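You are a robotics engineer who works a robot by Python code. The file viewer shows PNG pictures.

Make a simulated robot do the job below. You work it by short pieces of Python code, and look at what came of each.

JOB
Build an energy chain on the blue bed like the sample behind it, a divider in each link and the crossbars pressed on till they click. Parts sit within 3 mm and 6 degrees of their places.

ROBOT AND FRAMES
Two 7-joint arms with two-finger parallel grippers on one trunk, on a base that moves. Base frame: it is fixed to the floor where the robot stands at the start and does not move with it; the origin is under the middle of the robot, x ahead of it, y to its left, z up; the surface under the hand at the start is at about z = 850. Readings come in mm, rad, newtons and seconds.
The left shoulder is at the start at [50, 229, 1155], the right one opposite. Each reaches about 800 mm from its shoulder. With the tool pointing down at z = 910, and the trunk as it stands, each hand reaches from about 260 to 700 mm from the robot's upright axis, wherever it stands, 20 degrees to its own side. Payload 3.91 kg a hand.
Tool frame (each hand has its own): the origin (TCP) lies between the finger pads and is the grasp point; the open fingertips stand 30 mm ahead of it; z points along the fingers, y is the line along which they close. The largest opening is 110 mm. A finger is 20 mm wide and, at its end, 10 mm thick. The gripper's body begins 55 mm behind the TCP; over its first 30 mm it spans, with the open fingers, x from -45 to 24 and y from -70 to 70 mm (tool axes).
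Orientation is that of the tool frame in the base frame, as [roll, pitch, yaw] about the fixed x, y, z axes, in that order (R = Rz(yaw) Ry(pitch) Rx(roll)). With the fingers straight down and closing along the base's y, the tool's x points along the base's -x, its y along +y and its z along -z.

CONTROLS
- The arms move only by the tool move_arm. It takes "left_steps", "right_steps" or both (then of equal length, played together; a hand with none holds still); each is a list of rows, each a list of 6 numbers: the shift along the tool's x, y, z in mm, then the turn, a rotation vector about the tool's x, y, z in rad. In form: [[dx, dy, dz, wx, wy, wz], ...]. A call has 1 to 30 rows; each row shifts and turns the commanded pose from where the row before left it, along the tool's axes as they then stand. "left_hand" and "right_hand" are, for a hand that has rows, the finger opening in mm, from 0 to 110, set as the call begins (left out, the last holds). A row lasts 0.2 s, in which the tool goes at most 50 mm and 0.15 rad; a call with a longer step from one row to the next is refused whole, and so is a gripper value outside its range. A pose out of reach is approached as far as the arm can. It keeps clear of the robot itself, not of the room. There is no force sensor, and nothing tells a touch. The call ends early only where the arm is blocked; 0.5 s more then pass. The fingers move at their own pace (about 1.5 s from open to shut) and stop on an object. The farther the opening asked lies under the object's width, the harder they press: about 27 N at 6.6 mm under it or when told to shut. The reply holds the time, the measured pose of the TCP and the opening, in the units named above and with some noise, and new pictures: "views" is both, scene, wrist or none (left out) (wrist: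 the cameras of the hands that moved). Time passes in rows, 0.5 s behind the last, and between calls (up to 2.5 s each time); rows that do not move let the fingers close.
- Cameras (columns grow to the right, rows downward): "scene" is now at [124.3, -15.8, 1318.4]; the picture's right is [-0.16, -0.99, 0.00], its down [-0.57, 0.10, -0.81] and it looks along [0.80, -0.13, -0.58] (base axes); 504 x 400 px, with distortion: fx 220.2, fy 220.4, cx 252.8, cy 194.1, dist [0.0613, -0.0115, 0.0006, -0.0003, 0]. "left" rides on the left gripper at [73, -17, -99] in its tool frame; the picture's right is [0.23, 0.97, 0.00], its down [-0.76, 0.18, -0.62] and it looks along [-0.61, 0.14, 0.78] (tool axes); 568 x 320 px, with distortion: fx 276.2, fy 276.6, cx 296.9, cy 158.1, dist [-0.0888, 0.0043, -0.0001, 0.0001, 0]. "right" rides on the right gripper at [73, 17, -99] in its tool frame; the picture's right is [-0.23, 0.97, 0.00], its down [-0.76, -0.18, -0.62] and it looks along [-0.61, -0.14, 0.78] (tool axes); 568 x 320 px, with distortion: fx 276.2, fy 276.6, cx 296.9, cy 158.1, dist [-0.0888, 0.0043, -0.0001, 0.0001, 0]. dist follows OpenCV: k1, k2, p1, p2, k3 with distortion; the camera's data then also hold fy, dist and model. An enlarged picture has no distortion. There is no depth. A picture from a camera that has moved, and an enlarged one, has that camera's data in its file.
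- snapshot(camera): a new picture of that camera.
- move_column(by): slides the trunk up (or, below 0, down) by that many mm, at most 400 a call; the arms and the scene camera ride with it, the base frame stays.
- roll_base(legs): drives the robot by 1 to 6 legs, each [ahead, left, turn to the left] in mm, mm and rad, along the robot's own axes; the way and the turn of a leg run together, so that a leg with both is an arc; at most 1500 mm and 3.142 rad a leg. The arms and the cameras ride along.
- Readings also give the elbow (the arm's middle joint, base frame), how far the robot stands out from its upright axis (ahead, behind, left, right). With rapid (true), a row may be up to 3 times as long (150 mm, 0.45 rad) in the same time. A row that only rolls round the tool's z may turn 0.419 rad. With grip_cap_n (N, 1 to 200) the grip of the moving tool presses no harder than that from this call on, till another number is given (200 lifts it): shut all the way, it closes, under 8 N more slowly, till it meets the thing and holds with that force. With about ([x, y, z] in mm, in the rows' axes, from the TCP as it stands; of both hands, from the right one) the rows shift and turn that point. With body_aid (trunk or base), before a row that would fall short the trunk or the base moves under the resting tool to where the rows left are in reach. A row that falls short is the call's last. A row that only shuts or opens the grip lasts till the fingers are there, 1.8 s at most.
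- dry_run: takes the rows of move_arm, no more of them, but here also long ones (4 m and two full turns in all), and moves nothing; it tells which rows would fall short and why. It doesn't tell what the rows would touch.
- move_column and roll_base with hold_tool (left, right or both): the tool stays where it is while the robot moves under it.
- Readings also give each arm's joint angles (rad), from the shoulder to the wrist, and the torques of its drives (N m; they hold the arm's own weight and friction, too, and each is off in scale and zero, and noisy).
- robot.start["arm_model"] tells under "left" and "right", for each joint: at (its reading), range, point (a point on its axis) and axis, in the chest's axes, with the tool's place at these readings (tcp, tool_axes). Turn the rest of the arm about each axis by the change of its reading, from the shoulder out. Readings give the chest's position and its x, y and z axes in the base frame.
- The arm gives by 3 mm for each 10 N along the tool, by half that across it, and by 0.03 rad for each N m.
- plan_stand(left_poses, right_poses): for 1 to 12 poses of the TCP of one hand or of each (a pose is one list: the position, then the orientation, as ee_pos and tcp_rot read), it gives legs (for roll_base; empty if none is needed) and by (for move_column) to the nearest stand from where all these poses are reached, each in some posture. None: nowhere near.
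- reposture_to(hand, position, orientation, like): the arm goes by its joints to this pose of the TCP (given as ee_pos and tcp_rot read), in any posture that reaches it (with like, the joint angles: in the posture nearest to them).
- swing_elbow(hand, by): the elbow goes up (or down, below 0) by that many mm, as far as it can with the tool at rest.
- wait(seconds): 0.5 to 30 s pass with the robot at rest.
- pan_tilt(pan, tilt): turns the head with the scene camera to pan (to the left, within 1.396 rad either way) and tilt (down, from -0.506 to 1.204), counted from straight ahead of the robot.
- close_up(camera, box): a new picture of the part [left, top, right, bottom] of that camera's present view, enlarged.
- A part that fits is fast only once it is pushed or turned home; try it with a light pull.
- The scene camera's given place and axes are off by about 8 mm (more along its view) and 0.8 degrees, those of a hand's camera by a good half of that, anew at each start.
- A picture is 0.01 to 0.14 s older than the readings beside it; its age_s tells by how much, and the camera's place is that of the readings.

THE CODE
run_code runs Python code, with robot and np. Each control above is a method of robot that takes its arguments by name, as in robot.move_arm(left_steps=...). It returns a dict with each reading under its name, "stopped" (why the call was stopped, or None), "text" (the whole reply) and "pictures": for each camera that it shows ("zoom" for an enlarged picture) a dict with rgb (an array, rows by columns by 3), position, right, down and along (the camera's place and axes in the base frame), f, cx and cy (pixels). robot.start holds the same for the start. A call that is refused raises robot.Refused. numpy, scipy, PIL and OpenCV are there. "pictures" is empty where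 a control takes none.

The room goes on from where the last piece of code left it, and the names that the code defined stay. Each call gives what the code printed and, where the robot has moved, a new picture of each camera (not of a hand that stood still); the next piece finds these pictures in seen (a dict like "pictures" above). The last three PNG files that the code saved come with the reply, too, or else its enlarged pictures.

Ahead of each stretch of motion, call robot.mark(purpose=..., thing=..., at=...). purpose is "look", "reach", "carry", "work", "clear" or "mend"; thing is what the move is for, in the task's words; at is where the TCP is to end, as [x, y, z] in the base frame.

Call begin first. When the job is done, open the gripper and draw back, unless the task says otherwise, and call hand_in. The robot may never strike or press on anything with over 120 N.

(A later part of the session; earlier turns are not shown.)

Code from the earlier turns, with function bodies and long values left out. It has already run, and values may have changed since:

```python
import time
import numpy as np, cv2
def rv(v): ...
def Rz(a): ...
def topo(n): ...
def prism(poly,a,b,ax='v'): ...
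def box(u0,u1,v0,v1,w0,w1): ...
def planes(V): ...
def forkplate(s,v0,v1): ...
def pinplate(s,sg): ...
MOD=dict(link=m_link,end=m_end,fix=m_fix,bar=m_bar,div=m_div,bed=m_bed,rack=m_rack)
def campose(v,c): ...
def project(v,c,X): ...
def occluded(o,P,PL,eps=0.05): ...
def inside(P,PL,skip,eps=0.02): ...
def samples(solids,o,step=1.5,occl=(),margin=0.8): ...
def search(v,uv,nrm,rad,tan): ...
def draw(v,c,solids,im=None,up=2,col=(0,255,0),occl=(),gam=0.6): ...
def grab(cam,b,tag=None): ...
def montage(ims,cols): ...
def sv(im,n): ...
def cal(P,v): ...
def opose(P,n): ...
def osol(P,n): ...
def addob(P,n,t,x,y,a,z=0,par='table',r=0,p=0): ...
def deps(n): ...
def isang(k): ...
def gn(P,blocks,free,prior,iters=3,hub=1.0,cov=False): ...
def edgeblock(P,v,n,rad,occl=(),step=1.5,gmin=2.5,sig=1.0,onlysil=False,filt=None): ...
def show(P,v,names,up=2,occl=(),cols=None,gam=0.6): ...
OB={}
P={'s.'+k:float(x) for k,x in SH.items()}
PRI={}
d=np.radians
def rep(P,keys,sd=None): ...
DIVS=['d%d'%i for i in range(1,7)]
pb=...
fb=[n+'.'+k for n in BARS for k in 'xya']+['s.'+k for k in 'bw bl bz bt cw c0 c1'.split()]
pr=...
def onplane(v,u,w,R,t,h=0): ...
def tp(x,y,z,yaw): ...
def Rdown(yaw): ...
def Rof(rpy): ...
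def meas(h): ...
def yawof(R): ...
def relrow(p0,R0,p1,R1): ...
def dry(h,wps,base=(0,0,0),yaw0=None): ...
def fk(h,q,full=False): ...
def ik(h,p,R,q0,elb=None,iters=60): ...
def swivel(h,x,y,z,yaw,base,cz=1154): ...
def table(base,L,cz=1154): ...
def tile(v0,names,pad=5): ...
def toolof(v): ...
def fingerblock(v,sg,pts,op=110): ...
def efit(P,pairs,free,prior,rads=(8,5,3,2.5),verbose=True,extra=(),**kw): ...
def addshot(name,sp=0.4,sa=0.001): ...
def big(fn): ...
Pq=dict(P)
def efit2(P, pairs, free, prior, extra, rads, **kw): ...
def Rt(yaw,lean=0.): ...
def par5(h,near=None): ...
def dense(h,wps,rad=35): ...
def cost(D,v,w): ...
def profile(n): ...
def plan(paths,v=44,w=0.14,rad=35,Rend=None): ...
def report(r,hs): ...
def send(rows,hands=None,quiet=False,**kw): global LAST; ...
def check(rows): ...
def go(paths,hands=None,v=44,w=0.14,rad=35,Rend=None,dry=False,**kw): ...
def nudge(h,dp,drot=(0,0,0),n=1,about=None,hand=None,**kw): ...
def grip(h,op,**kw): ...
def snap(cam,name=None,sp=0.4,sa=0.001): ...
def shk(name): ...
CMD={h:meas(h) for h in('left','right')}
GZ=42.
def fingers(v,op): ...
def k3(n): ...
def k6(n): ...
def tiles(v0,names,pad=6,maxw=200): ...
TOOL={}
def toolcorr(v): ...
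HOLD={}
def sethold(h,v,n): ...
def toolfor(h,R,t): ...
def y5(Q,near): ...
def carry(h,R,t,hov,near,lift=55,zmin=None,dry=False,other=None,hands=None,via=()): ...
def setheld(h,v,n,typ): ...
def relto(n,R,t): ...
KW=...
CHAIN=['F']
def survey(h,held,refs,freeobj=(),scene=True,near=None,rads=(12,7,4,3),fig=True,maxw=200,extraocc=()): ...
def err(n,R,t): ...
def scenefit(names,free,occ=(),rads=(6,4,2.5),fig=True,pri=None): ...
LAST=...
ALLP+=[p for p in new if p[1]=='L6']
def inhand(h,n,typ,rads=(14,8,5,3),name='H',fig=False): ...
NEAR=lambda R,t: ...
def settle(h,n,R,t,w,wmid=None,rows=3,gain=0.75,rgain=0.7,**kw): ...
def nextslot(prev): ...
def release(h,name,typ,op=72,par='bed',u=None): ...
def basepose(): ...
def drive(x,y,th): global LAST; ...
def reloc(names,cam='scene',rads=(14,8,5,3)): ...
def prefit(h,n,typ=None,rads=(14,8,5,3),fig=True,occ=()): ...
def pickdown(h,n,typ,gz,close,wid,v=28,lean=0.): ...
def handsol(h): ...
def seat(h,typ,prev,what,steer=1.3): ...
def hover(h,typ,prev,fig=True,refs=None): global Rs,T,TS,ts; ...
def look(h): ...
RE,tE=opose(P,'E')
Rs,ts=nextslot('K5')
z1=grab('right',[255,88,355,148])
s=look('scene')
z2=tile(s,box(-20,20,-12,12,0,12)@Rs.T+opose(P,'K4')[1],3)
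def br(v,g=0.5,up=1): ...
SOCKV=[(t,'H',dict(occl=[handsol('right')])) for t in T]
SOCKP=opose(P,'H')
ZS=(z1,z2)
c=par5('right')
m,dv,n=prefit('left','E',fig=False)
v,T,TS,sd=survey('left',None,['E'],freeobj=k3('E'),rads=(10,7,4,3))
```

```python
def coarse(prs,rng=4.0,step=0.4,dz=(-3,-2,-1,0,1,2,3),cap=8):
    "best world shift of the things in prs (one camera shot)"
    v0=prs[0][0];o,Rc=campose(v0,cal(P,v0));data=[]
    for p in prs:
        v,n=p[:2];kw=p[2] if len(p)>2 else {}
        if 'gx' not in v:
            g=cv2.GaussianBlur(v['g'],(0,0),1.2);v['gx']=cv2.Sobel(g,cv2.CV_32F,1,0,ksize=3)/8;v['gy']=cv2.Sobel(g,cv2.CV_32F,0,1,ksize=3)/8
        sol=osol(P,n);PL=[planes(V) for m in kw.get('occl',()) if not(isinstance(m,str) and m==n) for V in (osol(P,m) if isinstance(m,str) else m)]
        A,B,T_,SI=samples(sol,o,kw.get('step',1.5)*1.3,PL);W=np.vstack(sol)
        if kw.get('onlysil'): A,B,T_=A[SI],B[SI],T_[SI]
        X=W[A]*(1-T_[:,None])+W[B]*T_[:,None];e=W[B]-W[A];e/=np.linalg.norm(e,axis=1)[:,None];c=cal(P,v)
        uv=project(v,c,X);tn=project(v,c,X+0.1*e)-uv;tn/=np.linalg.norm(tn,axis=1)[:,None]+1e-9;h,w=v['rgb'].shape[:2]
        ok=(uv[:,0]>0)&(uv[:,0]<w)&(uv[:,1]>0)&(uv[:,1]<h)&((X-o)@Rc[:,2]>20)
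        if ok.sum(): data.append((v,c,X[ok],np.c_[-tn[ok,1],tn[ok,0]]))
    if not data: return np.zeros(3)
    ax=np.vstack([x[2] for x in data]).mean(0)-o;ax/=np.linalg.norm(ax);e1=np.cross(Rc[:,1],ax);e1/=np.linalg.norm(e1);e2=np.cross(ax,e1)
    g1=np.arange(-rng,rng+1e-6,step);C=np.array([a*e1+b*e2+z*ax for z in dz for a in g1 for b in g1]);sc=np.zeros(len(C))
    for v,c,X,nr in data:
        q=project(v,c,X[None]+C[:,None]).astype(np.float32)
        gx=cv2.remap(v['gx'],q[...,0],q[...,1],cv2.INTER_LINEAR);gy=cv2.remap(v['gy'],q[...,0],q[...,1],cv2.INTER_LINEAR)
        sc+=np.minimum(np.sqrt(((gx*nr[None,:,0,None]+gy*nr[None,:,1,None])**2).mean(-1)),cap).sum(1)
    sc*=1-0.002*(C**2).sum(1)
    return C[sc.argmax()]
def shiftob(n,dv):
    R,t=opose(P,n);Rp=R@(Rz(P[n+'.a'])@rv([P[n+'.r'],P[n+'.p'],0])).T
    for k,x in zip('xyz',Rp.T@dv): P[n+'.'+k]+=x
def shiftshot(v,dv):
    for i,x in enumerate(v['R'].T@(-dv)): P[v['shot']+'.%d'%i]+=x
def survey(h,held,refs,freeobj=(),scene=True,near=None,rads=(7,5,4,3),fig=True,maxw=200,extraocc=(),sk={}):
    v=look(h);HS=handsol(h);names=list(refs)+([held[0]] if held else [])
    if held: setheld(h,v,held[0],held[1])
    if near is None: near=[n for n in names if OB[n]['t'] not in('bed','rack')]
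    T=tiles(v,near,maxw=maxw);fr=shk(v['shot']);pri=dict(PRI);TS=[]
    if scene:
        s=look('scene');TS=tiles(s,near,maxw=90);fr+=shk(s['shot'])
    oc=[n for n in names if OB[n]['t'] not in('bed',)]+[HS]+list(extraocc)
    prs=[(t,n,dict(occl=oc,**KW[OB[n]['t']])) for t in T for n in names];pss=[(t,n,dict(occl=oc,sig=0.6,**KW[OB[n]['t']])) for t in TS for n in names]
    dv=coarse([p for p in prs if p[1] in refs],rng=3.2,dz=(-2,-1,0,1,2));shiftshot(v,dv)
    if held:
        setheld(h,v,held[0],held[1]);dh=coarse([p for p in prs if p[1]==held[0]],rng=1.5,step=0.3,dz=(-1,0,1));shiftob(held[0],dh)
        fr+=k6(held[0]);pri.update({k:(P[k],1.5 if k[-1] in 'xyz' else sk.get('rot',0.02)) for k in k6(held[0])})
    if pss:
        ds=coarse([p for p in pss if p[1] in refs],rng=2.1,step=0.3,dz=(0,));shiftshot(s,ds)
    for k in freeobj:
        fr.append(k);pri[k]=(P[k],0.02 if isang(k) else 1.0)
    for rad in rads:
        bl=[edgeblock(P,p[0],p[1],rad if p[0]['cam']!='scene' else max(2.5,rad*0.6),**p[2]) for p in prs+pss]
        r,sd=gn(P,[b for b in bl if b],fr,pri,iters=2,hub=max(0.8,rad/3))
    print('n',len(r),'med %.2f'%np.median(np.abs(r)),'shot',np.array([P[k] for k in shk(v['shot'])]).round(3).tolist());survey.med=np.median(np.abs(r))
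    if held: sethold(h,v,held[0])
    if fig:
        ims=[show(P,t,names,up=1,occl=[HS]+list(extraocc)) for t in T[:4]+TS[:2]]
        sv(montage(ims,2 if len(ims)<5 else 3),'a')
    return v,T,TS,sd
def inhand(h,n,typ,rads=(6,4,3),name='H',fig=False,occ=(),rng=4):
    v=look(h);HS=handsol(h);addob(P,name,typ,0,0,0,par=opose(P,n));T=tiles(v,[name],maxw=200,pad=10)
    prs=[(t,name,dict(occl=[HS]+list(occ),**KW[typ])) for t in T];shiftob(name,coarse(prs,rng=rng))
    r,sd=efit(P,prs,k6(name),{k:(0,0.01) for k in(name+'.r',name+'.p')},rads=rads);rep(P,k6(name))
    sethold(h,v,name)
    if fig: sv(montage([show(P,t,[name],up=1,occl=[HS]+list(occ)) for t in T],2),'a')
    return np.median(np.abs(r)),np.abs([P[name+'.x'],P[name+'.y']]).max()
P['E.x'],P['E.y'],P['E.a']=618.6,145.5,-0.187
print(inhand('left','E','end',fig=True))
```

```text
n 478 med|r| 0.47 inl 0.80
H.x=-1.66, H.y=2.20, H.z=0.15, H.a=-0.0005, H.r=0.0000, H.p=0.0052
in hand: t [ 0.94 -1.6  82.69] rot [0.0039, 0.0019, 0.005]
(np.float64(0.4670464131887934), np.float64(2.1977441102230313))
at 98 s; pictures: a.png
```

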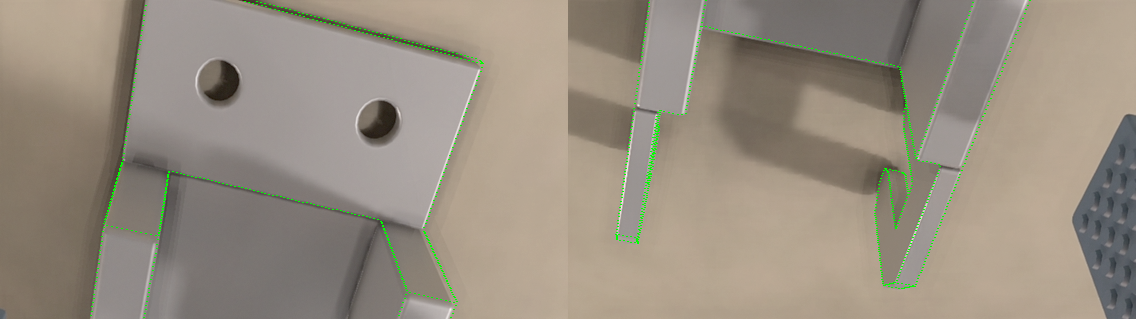

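```python
def pickrel(h,n,typ,want,close,wid,v=26,occ=(),gain=0.85,rot=True):
    "after inhand(): go down so that the part sits at `want` in the tool frame, then grip"
    Rr,tr=HOLD[h];p,R=CMD[h];dp=R@(tr-np.array(want,float));dp[:2]*=gain;c=par5(h)
    Rh=opose(P,'H')[0];Rt_=TOOL[h][0];da=(yawof(Rh)-y5(Rt_,0)[0]+np.pi/4)%(np.pi/2)-np.pi/4
    go({h:[list(c[:3]+dp)+[c[3]+(da if rot else 0),c[4]]]},v=v,quiet=True)
    grip(h,close,quiet=True);report(LAST,[h])
    m,dv=inhand(h,n,typ,occ=occ);assert m<1.1 and wid[0]<LAST[h+'_opening']<wid[1]
pickrel('left','E','end',[0,0,GZ],47,(52,57))
Rs,ts=nextslot('K6')
robot.mark(purpose='carry',thing='end bracket',at=[float(x) for x in toolfor('left',Rs,ts)[0]])
carry('left',Rs,ts,39.5,d(270),lift=72)
e,a=hover('left','end','K6')
sv(montage([show(P,t,['K6','H'],up=1,occl=[handsol('left')]) for t in T[:4]+TS[:2]],3),'a')
```

```text
left t=99.9 pos [618.6 146.1 893.3] meas-cmd [-1.2  0.  -0.5] rot [-0.003, 0.0036, -0.003] open 55.5 q [1.49, 1.04, -1.69, 1.69, -1.63, 1.4, 0.47] chest z 1153.6
n 594 med|r| 0.45 inl 0.82
H.x=-0.46, H.y=-0.16, H.z=-0.88, H.a=-0.0008, H.r=-0.0015, H.p=0.0059
in hand: t [-0.32 -0.27 42.3 ] rot [0.0021, 0.0028, -0.004]
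left t=103.3 pos [ 463.3 -328.8  940.4] meas-cmd [-1.1 -0.2  2.4] rot [-0.0002, 0.0025, -0.0015] open 55.2 q [1.57, -0.21, -1.63, 1.55, -1.57, 1.5, 0.18] chest z 1151.0
n 3083 med 0.58 shot [-0.435, -0.997, -0.924, -0.003, -0.002, 0.001]
in hand: t [-1.   -0.16 42.72] rot [0.0053, -0.0018, 0.0003]
K6.x=420.74, K6.y=0.80, K6.a=0.0023
H off (u,v,w) [ 1.18 -1.53 41.12] rot(roll,pitch,yaw) [0.0001, -0.0021, 0.0034]
at 103 s; pictures: scene, left, a.png
```

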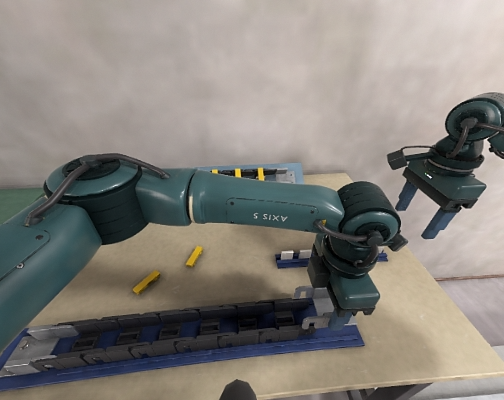

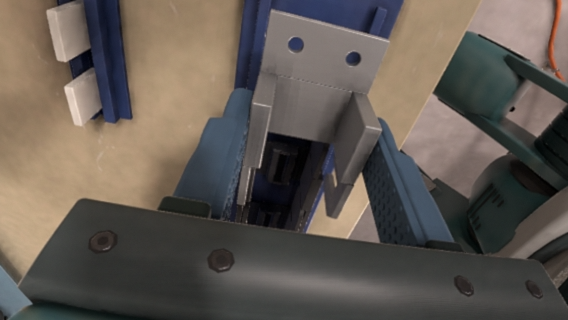

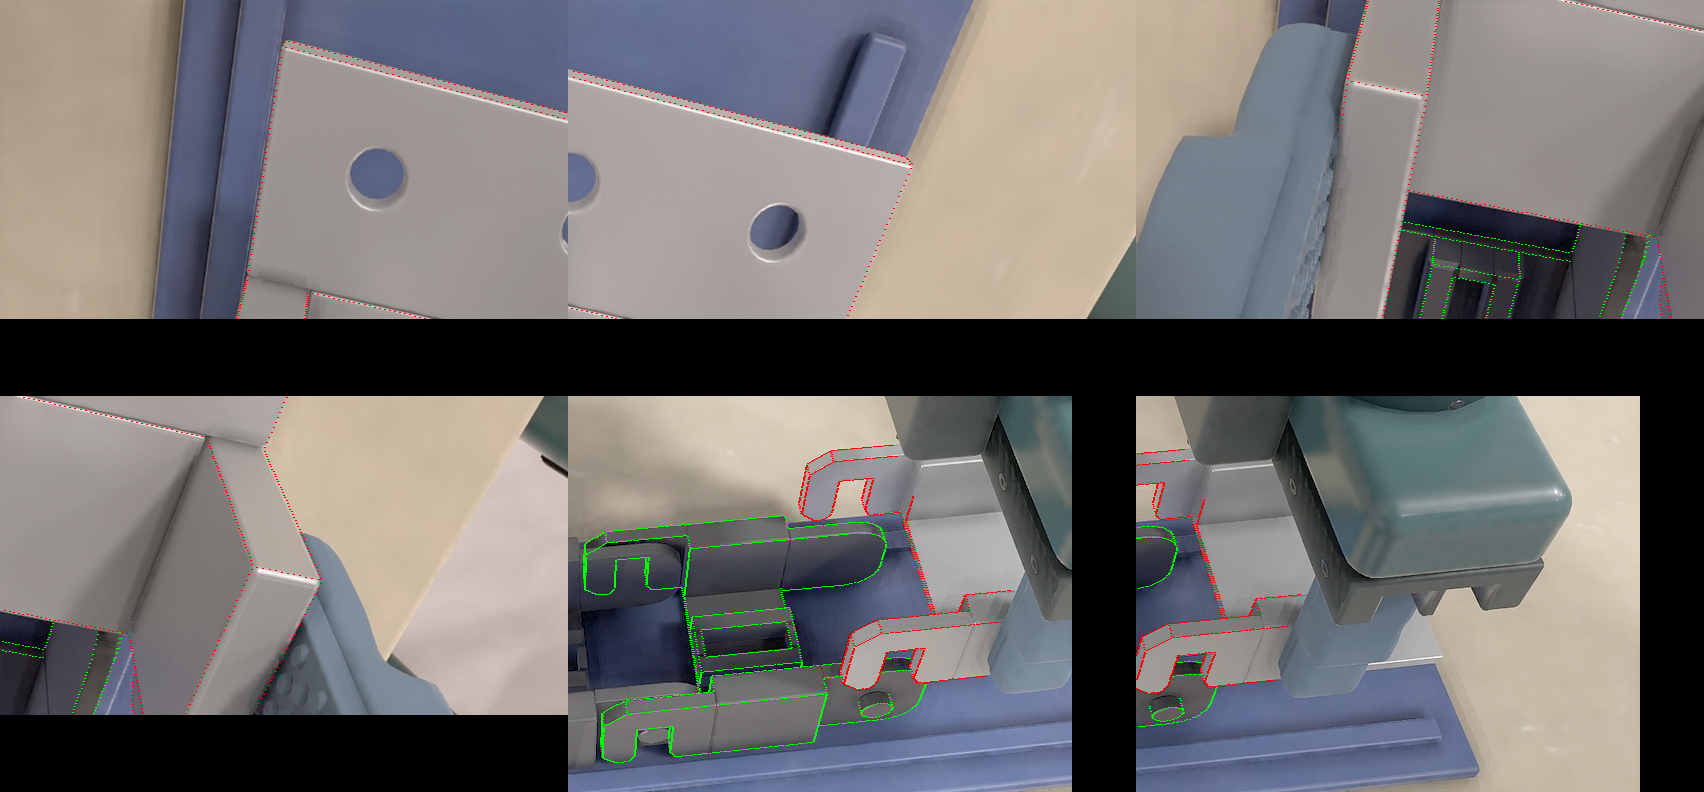

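```python
robot.mark(purpose='carry',thing='end bracket onto the pins of link 6',at=[float(x) for x in toolfor('left',Rs,ts)[0]])
settle('left','H',Rs,ts,29,wmid=37.2,rows=3,gain=0.85)
e,a=hover('left','end','K6')
assert e[2]<31.5 and abs(e[0])<2 and abs(e[1])<1.6,'forks not in'
Rb,tb=opose(P,'bed');vv=(Rb.T@(ts-tb))[1]
settle('left','H',Rs,ts+Rb[:,1]*np.clip(0.2-vv,-1,1),-1.8,wmid=25,rows=5,gain=0.9)
e,a=hover('left','end','K6');err('H',*opose(P,'bed'))
sv(montage([show(P,t,['K6','H'],up=1,occl=[handsol('left')]) for t in TS[:2]],2),'a')
```

```text
left t=104.4 pos [ 465.3 -326.6  928.4] meas-cmd [-0.4  1.1  2.5] rot [0.0003, 0.0025, 0.0029] open 55.2 q [1.55, -0.21, -1.66, 1.54, -1.59, 1.48, 0.18] chest z 1151.0
n 2775 med 0.59 shot [-1.013, -0.63, -0.564, -0.003, -0.0, 0.001]
in hand: t [-0.97 -0.13 42.69] rot [0.0039, -0.0029, 0.0001]
K6.x=420.74, K6.y=0.75, K6.a=0.0019
H off (u,v,w) [-0.47 -0.28 28.73] rot(roll,pitch,yaw) [-0.0013, -0.0028, 0.0034]
left t=105.7 pos [ 464.9 -328.6  898.6] meas-cmd [-0.5 -0.4  3.2] rot [-0.0026, 0.0024, -0.0037] open 55.6 q [1.5, -0.22, -1.71, 1.52, -1.63, 1.44, 0.17] chest z 1151.2
n 2192 med 0.68 shot [-1.037, -1.472, 0.205, 0.0, 0.002, 0.003]
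in hand: t [-1.06 -0.23 42.52] rot [0.005, 0.0032, -0.0012]
K6.x=420.68, K6.y=0.61, K6.a=-0.0016
H off (u,v,w) [-0.32 -0.71  0.2 ] rot(roll,pitch,yaw) [-0.001, 0.0003, -0.0051]
H off (u,v,w) [490.06  -0.16   0.2 ] rot(roll,pitch,yaw) [-0.001, 0.0003, -0.0051]
at 106 s; pictures: scene, left, a.png
```

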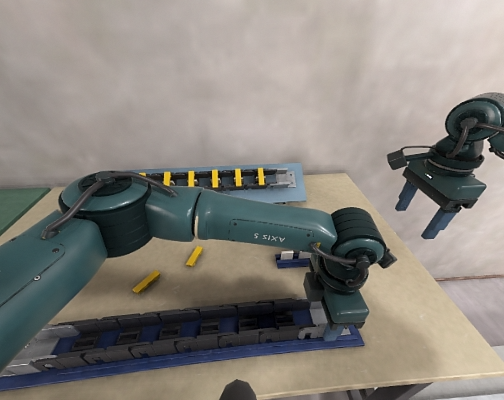

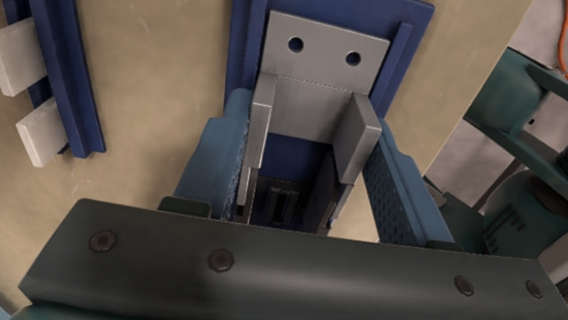

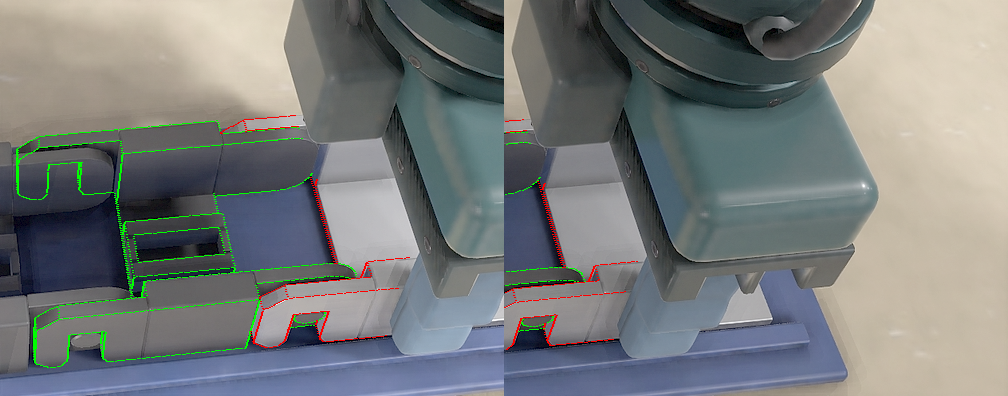

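```python
robot.mark(purpose='clear',thing='end bracket',at=[580,170,1020])
release('left','KE','end');P['KE.z']=0.2;CHAIN.append('KE')
c=par5('left')
go({'left':[[c[0],c[1],c[2]+75,c[3]],[580,170,1020,d(320)]]},rad=60)
s,TS=scenefit(CHAIN+['bed','rack']+DIVS,[k for n in CHAIN[1:] for k in k3(n)]+k3('rack')+[n+'.x' for n in DIVS],fig=False)
DZ=45.2
Rd,td=opose(P,'d6');aD=yawof(Rd)+np.pi;print(td,np.degrees(aD))
robot.mark(purpose='reach',thing='divider for link 6',at=[float(td[0]),float(td[1]),float(td[2]+DZ)])
go({'right':[[td[0],td[1],td[2]+DZ+60,aD],[td[0],td[1],td[2]+DZ+28,aD]]},{'right':22})
v,T,TS,sd=survey('right',None,['rack','d5','d6'],freeobj=['d6.x','d6.y'],scene=False,near=['d6'],maxw=150);rep(P,k3('d6'))
```

```text
left t=109.7 pos [ 579.6  171.3 1021. ] meas-cmd [-0.4  1.3  1. ] rot [-0.0005, 0.0004, 0.0001] open 72.5 q [1.71, 1.2, -1.55, 1.85, -1.48, 1.7, -0.04] chest z 1151.1
n 7431 med|r| 0.76 inl 0.64
K1.x=69.23, K1.y=0.66, K1.a=0.0014, K2.x=139.93, K2.y=1.30, K2.a=-0.0022, K3.x=209.95, K3.y=0.69, K3.a=-0.0045, K4.x=280.28, K4.y=0.65, K4.a=-0.0055, K5.x=350.11, K5.y=0.52, K5.a=0.0016, K6.x=420.09, K6.y=1.05, K6.a=-0.0031, KE.x=490.21, KE.y=0.14, KE.a=-0.0049, rack.x=604.04, rack.y=-403.30, rack.a=-1.5776, d1.x=-109.88, d2.x=-65.85, d3.x=-21.90, d4.x=22.08, d5.x=66.06, d6.x=110.11, s82.0=-0.31, s82.1=-0.12, s82.2=-0.19, s82.3=0.0001, s82.4=0.0005, s82.5=-0.0003
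[ 602.94 -513.41  853.48] 89.61152683432132
right t=110.8 pos [ 602.1 -513.   929.5] meas-cmd [-0.8  0.4  2.8] rot [0.002, -0.0006, 0.002] open 22.2 q [1.33, 1.13, -1.37, 1.77, -1.67, 1.57, -0.93] chest z 1151.1
n 276 med 0.82 shot [-0.364, 0.018, 0.152, 0.001, 0.004, 0.002]
d6.x=110.64, d6.y=-0.43, d6.a=0.0000
at 111 s; pictures: scene, right, left, a.png
```

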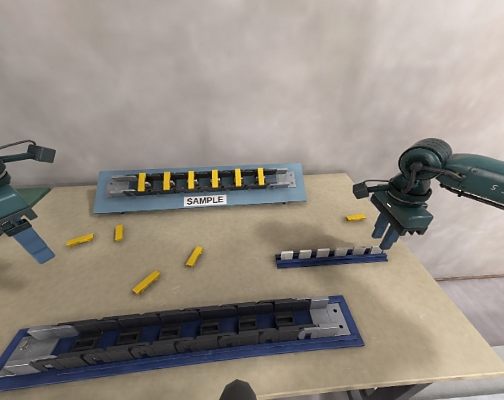

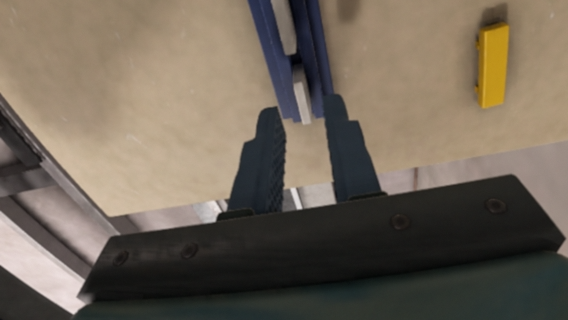

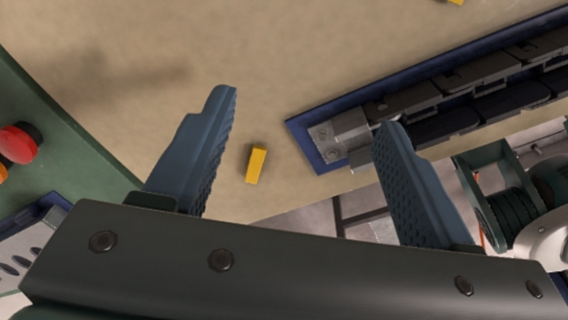

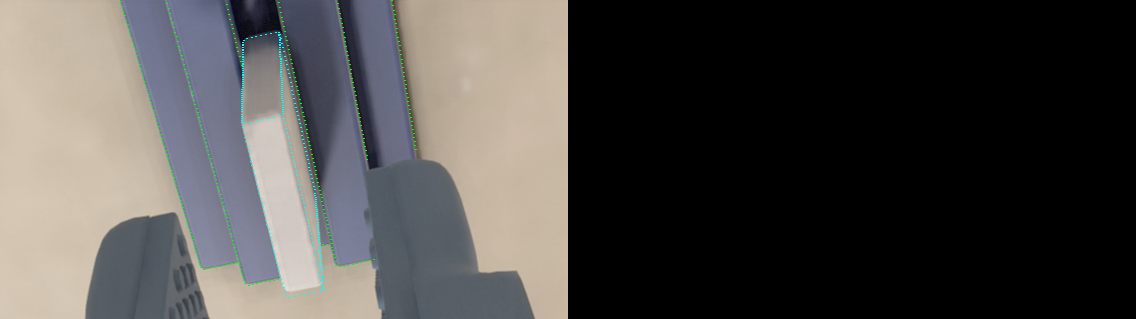

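```python
lib4=r'''
def samples2(solids,o,step=1.5,occl=(),margin=1.0):
    PL=[planes(V) for V in solids];A=[];B=[];T=[];SI=[];K=[];Q1=[];N1=[];N2=[];off=0
    for k,V in enumerate(solids):
        N,D=PL[k];fr=(N@o-D)>0;E=topo(len(V)//2)[1]
        for a,b,f1,f2 in E:
            if not(fr[f1] or fr[f2]): continue
            sil=fr[f1]!=fr[f2]
            if not sil and N[f1]@N[f2]>0.8: continue
            L=np.linalg.norm(V[a]-V[b])
            n=max(1,int((L-2*margin)/step));t=(margin+(np.arange(n)+0.5)/n*(L-2*margin))/L if L>2*margin+0.3 else np.array([0.5])
            m=len(t);A+=[a+off]*m;B+=[b+off]*m;T+=list(t);SI+=[sil]*m;K+=[k]*m;N1+=[N[f1]]*m;N2+=[N[f2]]*m
        off+=len(V)
    A=np.array(A);B=np.array(B);T=np.array(T);SI=np.array(SI);K=np.array(K);N1=np.array(N1);N2=np.array(N2)
    W=np.vstack(solids);X=W[A]*(1-T[:,None])+W[B]*T[:,None];Q=0.1*(N1-N2)
    ok=~occluded(o,X,PL+list(occl));ok&=~(inside(X+Q,PL,K)|inside(X-Q,PL,K))
    mid=N1+N2;cen=-mid/(1+(N1*N2).sum(1))[:,None];mid=mid/np.linalg.norm(mid,axis=1)[:,None]
    ms=np.cross(W[B]-W[A],X-o);ms/=np.linalg.norm(ms,axis=1)[:,None]+1e-9;ms*=np.sign((ms*mid).sum(1))[:,None]
    O=cen+np.where(SI[:,None],ms,mid)
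    return A[ok],B[ok],T[ok],SI[ok],O[ok],K[ok]
BEV=dict(link='s.bevl',end='s.bevl',fix='s.bevl',bar='s.bevb',div='s.bevd',bed='s.bevr',rack='s.bevr')
NOBEV=dict(link=(6,14),bar=(1,2))
def edgeblock(P,v,n,rad,occl=(),step=1.5,gmin=2.5,sig=1.0,onlysil=False,filt=None):
    c=cal(P,v);o,Rc=campose(v,c);sol=osol(P,n);typ=OB[n]['t'];bk=BEV[typ]
    PL=[planes(V) for m in occl if not(isinstance(m,str) and m==n) for V in (osol(P,m) if isinstance(m,str) else m)]
    A,B,T,SI,O,K=samples2(sol,o,step,PL);W=np.vstack(sol);O=O*(~np.isin(K,NOBEV.get(typ,())))[:,None]
    X=W[A]*(1-T[:,None])+W[B]*T[:,None]+O*P[bk];e=W[B]-W[A];e/=np.linalg.norm(e,axis=1)[:,None]
    uv=project(v,c,X);tn=project(v,c,X+0.1*e)-uv;L=np.linalg.norm(tn,axis=1);tn/=L[:,None]+1e-9
    dep=(X-o)@Rc[:,2];h,w=v['rgb'].shape[:2]
    ok=(dep>20)&(uv[:,0]>3)&(uv[:,0]<w-4)&(uv[:,1]>3)&(uv[:,1]<h-4)&(L>0.02*v['f']/np.abs(dep))
    if onlysil: ok&=SI
    if filt is not None:
        R,t=opose(P,n);ok&=filt((X-t)@R)
    if ok.sum()<3: return None
    A,B,T,SI,uv,tn,O=A[ok],B[ok],T[ok],SI[ok],uv[ok],tn[ok],O[ok];nr=np.c_[-tn[:,1],tn[:,0]]
    d,g=search(v,uv,nr,rad,tn);ok=g>gmin
    if ok.sum()<3: return None
    A,B,T,nr,q,g,O,SI=A[ok],B[ok],T[ok],nr[ok],(uv+d[:,None]*nr)[ok],g[ok],O[ok],SI[ok]
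    wt=np.sqrt(np.clip(g/12,0.1,1))/sig*np.where(SI,1,0.45)
    def fn(P):
        W=np.vstack(osol(P,n));X=W[A]*(1-T[:,None])+W[B]*T[:,None]+O*P[bk]
        return ((project(v,cal(P,v),X)-q)*nr).sum(1)*wt
    return fn,set(deps(n)+['s','zt',v['cam'],v.get('shot')])
def m_link(s):
    o=[]
    for sg in (1,-1):
        o+=[box(-s['a'],s['a'],sg*s['vi'],sg*s['vo'],0,s['H'])]+forkplate(s,sg*s['vf'],sg*s['vo'])+pinplate(s,sg)
        c=s['kc'];kv,ko,kh=s['kv'],s['ko'],s['kh']
        o+=[prism([(sg*kv,s['fl']),(sg*ko,s['fl']),(sg*ko,kh-c),(sg*(ko-c),kh),(sg*(kv+c),kh),(sg*kv,kh-c)],-s['ka']+0.3,s['ka']-0.3,'u')]
        o+=[box(sg*s['ki'],sg*s['ka'],-kv,kv,s['fl'],s['kk'])]
    o+=[box(-s['a'],s['a'],-s['vi'],s['vi'],0,s['fl'])]
    return o
MOD['link']=m_link
'''
open('vlib4.py','w').write(lib4);exec(lib4)
P.update({'s.bevl':0.4,'s.bevb':1.0,'s.bevd':0.7,'s.bevr':0.6,'s.kc':1.0,'s.kv':3.5,'s.ko':9.2,'s.kh':12.,'s.kk':11.3,'s.ka':16.5})
addob(P,'HS','link',0,0,0,par=SOCKP)
Psave=dict(P)
t0=time.time()
pp=[p for p in ALLP if p[0] is not None and OB[p[1]]['t'] in('link','end','fix') and p[1] in('L1old','L6','F')]
# parts that have since moved get their own frozen copies, refitted on the old pictures
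for n in['L2','L3','E']:
    OB[n+'o']=dict(OB[n]);P.update({n+'o.'+k:Pq[n+'.'+k] for k in 'xyzarp'})
P.update({'L2o.x':699.0,'L2o.y':21.3,'L2o.a':0.5187,'L3o.x':691.5,'L3o.y':-223.0,'L3o.a':0.8302,'Eo.x':618.4,'Eo.y':146.0,'Eo.a':-0.1855,'L6.x':461.5,'L6.y':-479.3})
pp+=[(p[0],p[1]+'o')+tuple(p[2:]) for p in ALLP if p[0] is not None and p[1] in('L2','L3','E')]
pp+=[(p[0],'HS',p[2]) for p in SOCKV]+[(ZS[0],'HS',dict(step=0.7,occl=SOCKV[0][2]['occl'])),(ZS[1],'K4',dict(step=0.7,sig=0.6,occl=['K3','K5']))]
fs=['s.'+k for k in 'a vo vi H pc ph fe sc sw st tc bc pe pr vp vf vt rp fl ka kv ko ki kh kk kc bevl ge gt'.split()]
fo=[k for n in['L1old','L6','L2o','L3o','Eo'] for k in k3(n)]+k6('HS')+shk(ZS[0]['shot'])+shk(ZS[1]['shot'])
r,sd=efit(P,pp,fs+fo,PRI,rads=(6,4,3,3));rep(P,fs);print(time.time()-t0)
pd=pr+[(t,n,dict(occl=['rack','d5','d6',handsol('right')],step=0.7)) for t in T for n in('d6','rack')]
fd=['s.'+k for k in 'dw dt dh bevd bevr q0 q1 qv qb qi qo qh'.split()]
r,sd=efit(P,pd,fd+k3('rack')+[n+'.'+k for n in DIVS for k in 'xy']+shk(v['shot']),PRI,rads=(8,5,4,3));rep(P,fd+k3('d6'),sd)
r,sd=efit(P,pb,fb+['s.bevb'],PRI,rads=(3,3,2.5),onlysil=True,step=1,gmin=5);rep(P,fb[-7:]+['s.bevb'],sd)
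sv(montage([show(P,T[0],['d6','rack'],up=1,occl=[handsol('right')]),show(P,ZS[0],['HS'],up=1)],2),'a')
```

```text
Traceback (most recent call last):
  File "code68", line 69, in <module>
    fo=[k for n in['L1old','L6','L2o','L3o','Eo'] for k in k3(n)]+k6('HS')+shk(ZS[0]['shot'])+shk(ZS[1]['shot'])
                                                                               ~~~~~^^^^^^^^
KeyError: 'shot'
at 111 s; pictures: none, as the robot has not moved
```

```python
ZS[0]['shot']=SOCKV[0][0]['shot']
fo=[k for n in['L1old','L6','L2o','L3o','Eo'] for k in k3(n)]+k6('HS')+shk(ZS[1]['shot'])
r,sd=efit(P,pp,fs+fo,PRI,rads=(6,4,3,3));rep(P,fs);print(time.time()-t0)
pd=pr+[(t,n,dict(occl=['rack','d5','d6',handsol('right')],step=0.7)) for t in T for n in('d6','rack')]
fd=['s.'+k for k in 'dw dt dh bevd bevr q0 q1 qv qb qi qo qh'.split()]
r,sd=efit(P,pd,fd+k3('rack')+[n+'.'+k for n in DIVS for k in 'xy']+shk(v['shot']),PRI,rads=(8,5,4,3));rep(P,fd+k3('d6'),sd)
r,sd=efit(P,pb,fb+['s.bevb'],PRI,rads=(3,3,2.5),onlysil=True,step=1,gmin=5);rep(P,fb[-7:]+['s.bevb'],sd)
sv(montage([show(P,T[0],['d6','rack'],up=1,occl=[handsol('right')]),show(P,ZS[0],['HS'],up=1)],2),'a')
```

```text
n 18166 med|r| 0.27 inl 0.95
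s.a=16.84, s.vo=27.84, s.vi=19.62, s.H=35.29, s.pc=34.96, s.ph=17.90, s.fe=50.73, s.sc=34.92, s.sw=5.56, s.st=23.15, s.tc=6.84, s.bc=4.56, s.pe=50.83, s.pr=11.37, s.vp=23.36, s.vf=24.01, s.vt=27.31, s.rp=4.99, s.fl=2.93, s.ka=16.93, s.kv=3.35, s.ko=9.54, s.ki=14.41, s.kh=11.42, s.kk=11.63, s.kc=1.09, s.bevl=0.11, s.ge=44.99, s.gt=3.59
33.164387941360474
n 2702 med|r| 0.15 inl 0.95
s.dw=13.92(0.04), s.dt=2.76(0.03), s.dh=31.43(0.08), s.bevd=0.41(0.12), s.bevr=0.04(0.11), s.q0=134.50(0.09), s.q1=134.41(0.08), s.qv=19.87(0.04), s.qb=2.74(0.10), s.qi=3.73(0.03), s.qo=12.04(0.04), s.qh=10.95(0.09), d6.x=110.09(0.08), d6.y=-0.41(0.03), d6.a=0.0000
n 1843 med|r| 0.20 inl 0.98
s.bw=8.02(0.02), s.bl=27.97(0.02), s.bz=4.67(0.08), s.bt=7.98(0.14), s.cw=7.23(0.06), s.c0=14.02(0.06), s.c1=19.07(0.06), s.bevb=1.88(0.14)
at 111 s; pictures: a.png
```

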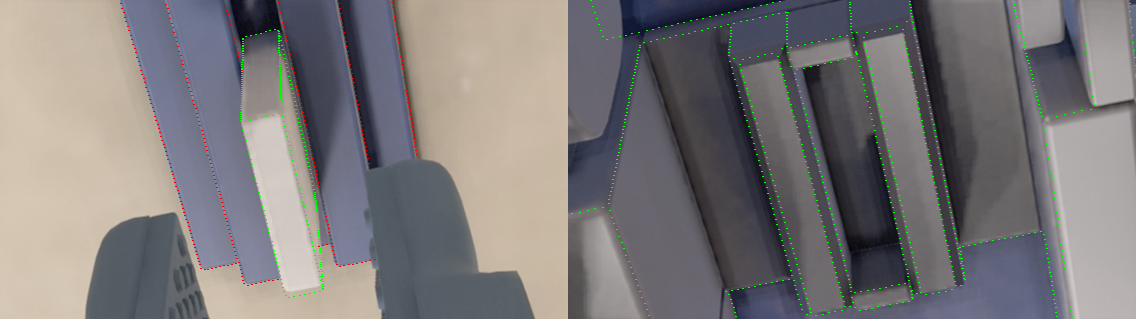

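```python
P['s.bevb']=1.3;P['s.bz']=5.1;P['s.bt']=7.2;P['s.bevd']=0.6
def divhand(h,n):
    "standing divider and rack in one picture -> pose of the divider in the tool frame"
    nb=[m for m in DIVS if m in INRACK and abs(DIVS.index(m)-DIVS.index(n))<=1]
    v,T,_,sd=survey(h,None,['rack']+nb,freeobj=[n+'.x',n+'.y'],scene=False,near=box(-45,45,-20,20,0,34)@opose(P,n)[0].T+opose(P,n)[1],maxw=170,fig=False)
    addob(P,'H','div',0,0,0,par=opose(P,n));sethold(h,v,'H');return T
INRACK=set(DIVS)
def divpick(h,n):
    T=divhand(h,n);assert survey.med<1.0
    Rr,tr=HOLD[h];p,R=CMD[h];dp=R@(tr-[0,0,DZ]);assert np.abs(dp[:2]).max()<5;dp[:2]*=0.85;c=par5(h)
    go({h:[list(c[:3]+dp)+[c[3],c[4]]]},v=20,quiet=True)
    grip(h,0,quiet=True);report(LAST,[h]);assert 2<LAST[h+'_opening']<7.5
    return divhand(h,n)
T=divpick('right','d6')
sv(montage([show(P,t,['rack','d5','d6'],up=1,occl=[handsol('right')]) for t in T],2),'b')
INRACK.discard('d6')
def sock(k):
    R,t=opose(P,k);return R,t+R@[0,0,P['s.fl']]
Rs,ts=sock('K6')
robot.mark(purpose='carry',thing='divider for link 6',at=[float(x) for x in toolfor('right',Rs,ts)[0]])
carry('right',Rs,ts,15,d(90),lift=62)
def dhover(h,k,fig=True,scene=True):
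    global Rs,ts,T,TS
    i=CHAIN.index(k)
    v,T,TS,sd=survey(h,('H','div'),CHAIN[i-1:i+2]+['bed'],freeobj=k3(k),near=box(-48,40,-30,30,0,45)@Rs.T+ts,fig=False,scene=scene,sk=dict(rot=0.01),extraocc=[n for n in OB if n[:2]=='KD'])
    Rs,ts=sock(k);e,a=err('H',Rs,ts)
    if fig: sv(montage([show(P,t,[k,'H'],up=1,occl=[handsol(h)]) for t in T[:3]+TS[:1]],2),'a')
    return e,a
e,a=dhover('right','K6')
```

```text
n 438 med 0.56 shot [-0.667, -1.061, -1.27, -0.0, 0.002, 0.003]
in hand: t [-0.23 -0.22 74.95] rot [-0.0036, 0.0005, 0.0003]
right t=112.4 pos [ 603.  -514.1  900.7] meas-cmd [ 0.2 -0.5  3.8] rot [0.004, -0.0006, 0.002] open 4.9 q [1.28, 1.12, -1.39, 1.76, -1.71, 1.51, -0.94] chest z 1151.1
n 346 med 0.52 shot [-0.271, -0.581, -0.089, 0.004, 0.001, 0.001]
in hand: t [ 0.95 -0.08 46.45] rot [-0.0022, -0.0034, 0.0004]
right t=114.8 pos [ 464.6 -258.3  921.4] meas-cmd [-0.9  0.8  0.6] rot [0.0046, 0.0006, -0.0015] open 4.9 q [1.31, 0.59, -1.47, 2.24, -1.77, 1.66, 0.07] chest z 1153.0
n 1616 med 0.45 shot [0.933, -1.447, -0.046, -0.001, -0.006, -0.0]
in hand: t [ 0.88  0.24 46.39] rot [0.0054, -0.0027, 0.0205]
H off (u,v,w) [-0.82 -0.1  16.93] rot(roll,pitch,yaw) [0.0015, 0.0063, 0.0158]
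at 115 s; pictures: scene, right, b.png, a.png
```

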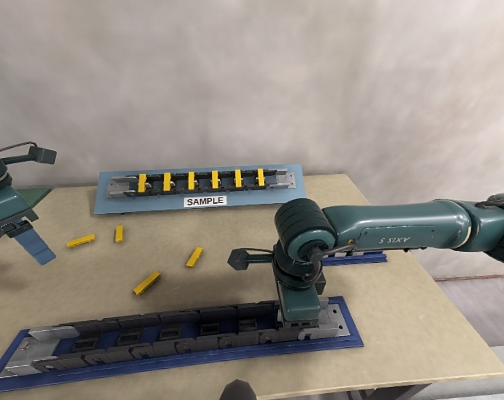

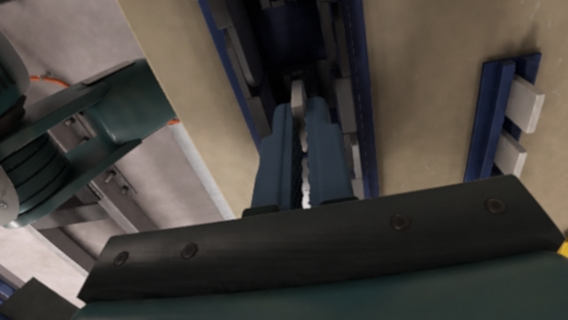

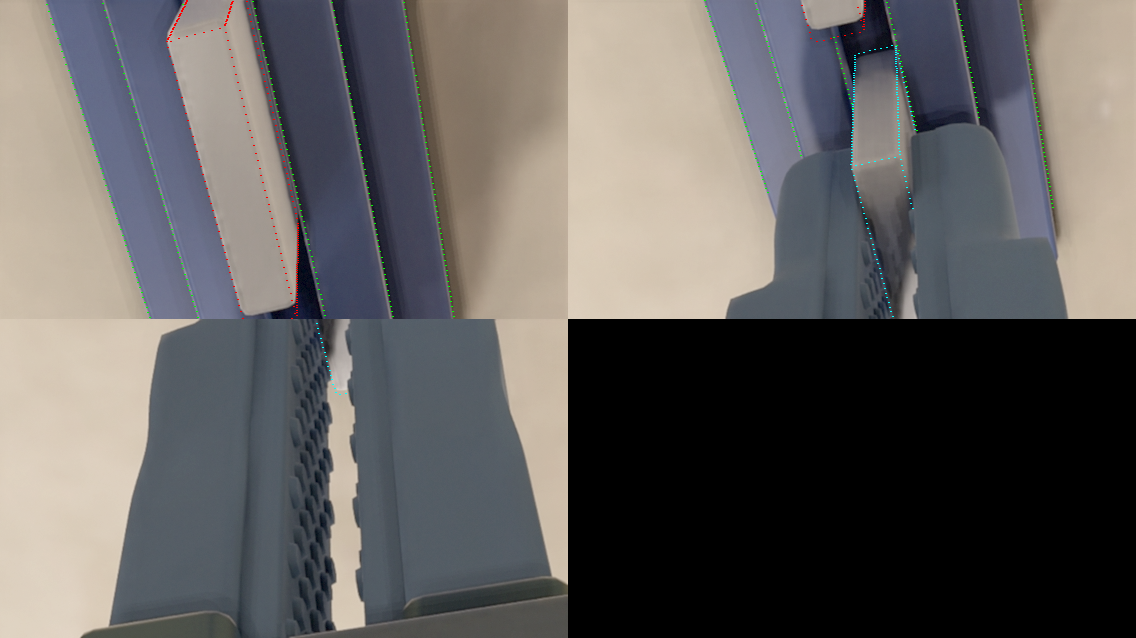

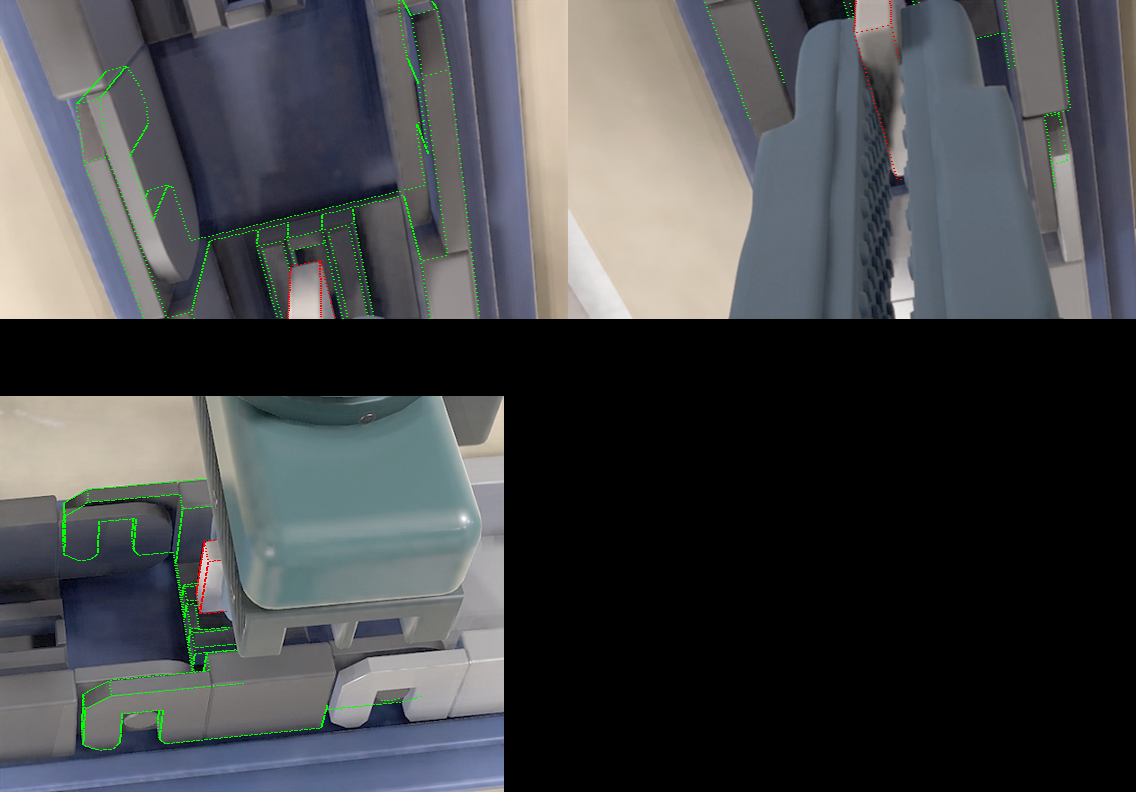

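```python
Rh,th=opose(P,'H');Rv=look('right');s=look('scene')
z1=tile(Rv,box(-19,-8,-7,7,-8,32)@Rh.T+th,3);z2=tile(s,box(-19,-8,-7,7,-8,32)@Rh.T+th,3)
z1['shot']=T[0]['shot'];z2['shot']=TS[0]['shot']
sv(montage([br(z1,0.8,1.6),br(z2,0.8,1.6),draw(z1,cal(P,z1),osol(P,'H'),up=1.6),draw(z2,cal(P,z2),osol(P,'H'),up=1.6)],2),'a')
```

```text
at 115 s; pictures: a.png
```

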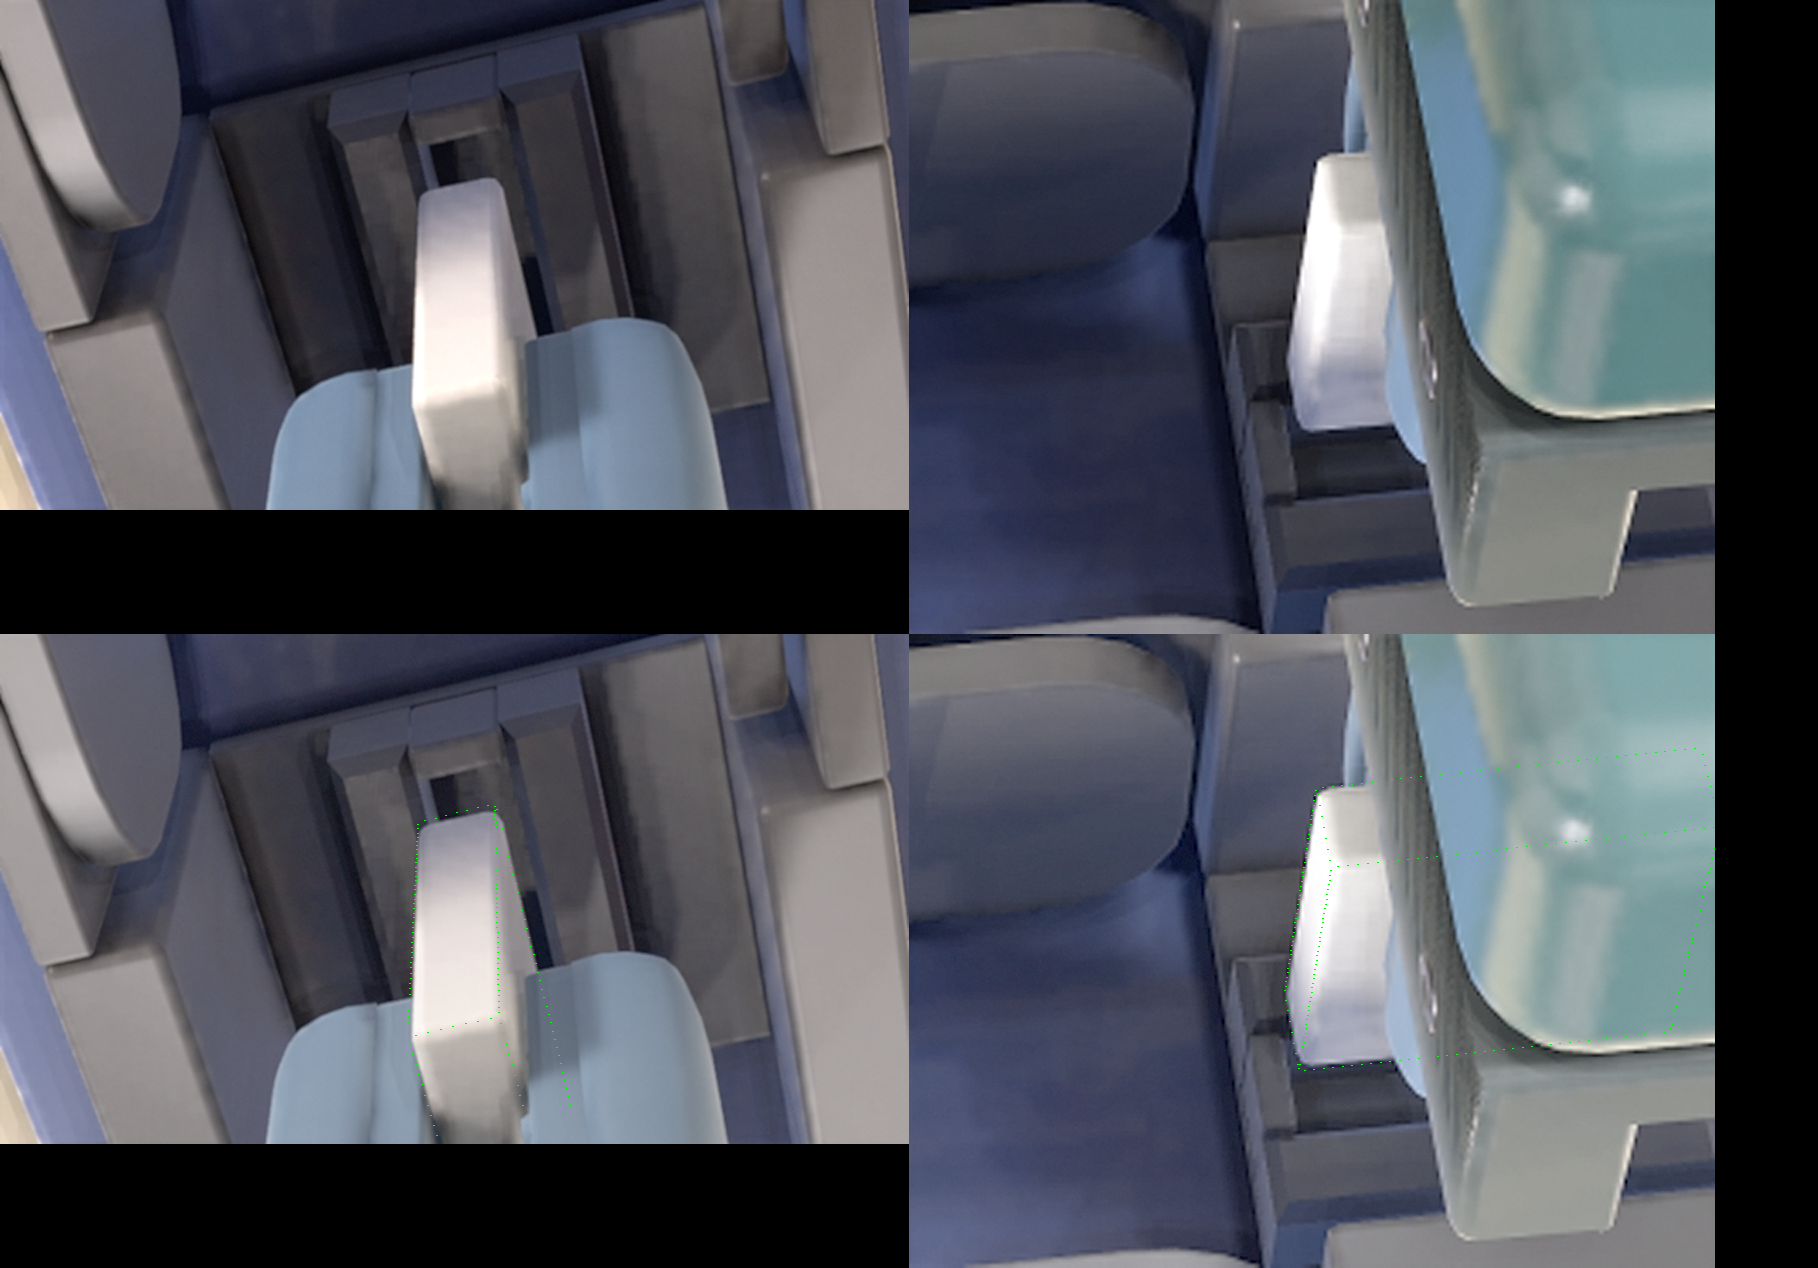

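```python
P['s.dw']=13.7;P['s.bevd']=0.75;P['s.dt']=2.85
def square(h):
    "a part clamped between flat pads can only turn about the closing axis"
    Rr,tr=HOLD[h];k=int(np.argmax(np.abs(Rr[1])));y=np.zeros(3);y[1]=np.sign(Rr[1,k]);ax=np.cross(Rr[:,k],y);HOLD[h]=(rv(ax)@Rr,tr)
def dhover(h,k,fig=True,scene=True):
    global Rs,ts,T,TS
    i=CHAIN.index(k);square(h)
    v,T,TS,sd=survey(h,('H','div'),CHAIN[i-1:i+2]+['bed'],freeobj=k3(k),near=box(-48,40,-30,30,0,45)@Rs.T+ts,fig=False,scene=scene,sk=dict(rot=0.003),extraocc=[n for n in OB if n[:2]=='KD'])
    Rs,ts=sock(k);e,a=err('H',Rs,ts)
    if fig:
        Rh,th=opose(P,'H');z=tile(v,box(-22,-5,-12,12,-8,32)@Rh.T+th,3)
        sv(montage([show(P,t,[k,'H'],up=1,occl=[handsol(h)]) for t in [z]+TS[:1]],2),'a')
    return e,a
HOLD['right']=(HOLD['right'][0],HOLD['right'][1]+[0.2,0,0])
e,a=dhover('right','K6',fig=False)
robot.mark(purpose='carry',thing='divider into the socket of link 6',at=[float(x) for x in toolfor('right',Rs,ts)[0]])
settle('right','H',Rs,ts,5.8,wmid=11.5,rows=3,gain=0.85,rgain=0.5)
e,a=dhover('right','K6')
```

```text
n 1614 med 0.45 shot [0.956, -1.347, -0.02, -0.001, -0.006, -0.0]
in hand: t [ 1.13  0.15 46.45] rot [0.0049, -0.0039, 0.0088]
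H off (u,v,w) [-1.07 -0.19 16.87] rot(roll,pitch,yaw) [0.0008, 0.0054, 0.0042]
right t=115.7 pos [ 465.6 -260.4  913.1] meas-cmd [-0.1 -0.5  3.4] rot [0.0053, 0.0001, 0.0005] open 4.9 q [1.3, 0.6, -1.48, 2.23, -1.8, 1.65, 0.06] chest z 1153.1
n 1545 med 0.44 shot [1.357, -0.273, -1.543, -0.002, -0.005, -0.0]
in hand: t [ 1.07  0.14 46.35] rot [0.0044, -0.0023, 0.0081]
H off (u,v,w) [0.99 0.77 8.76] rot(roll,pitch,yaw) [0.0012, 0.0038, 0.0034]
at 116 s; pictures: scene, right, a.png
```

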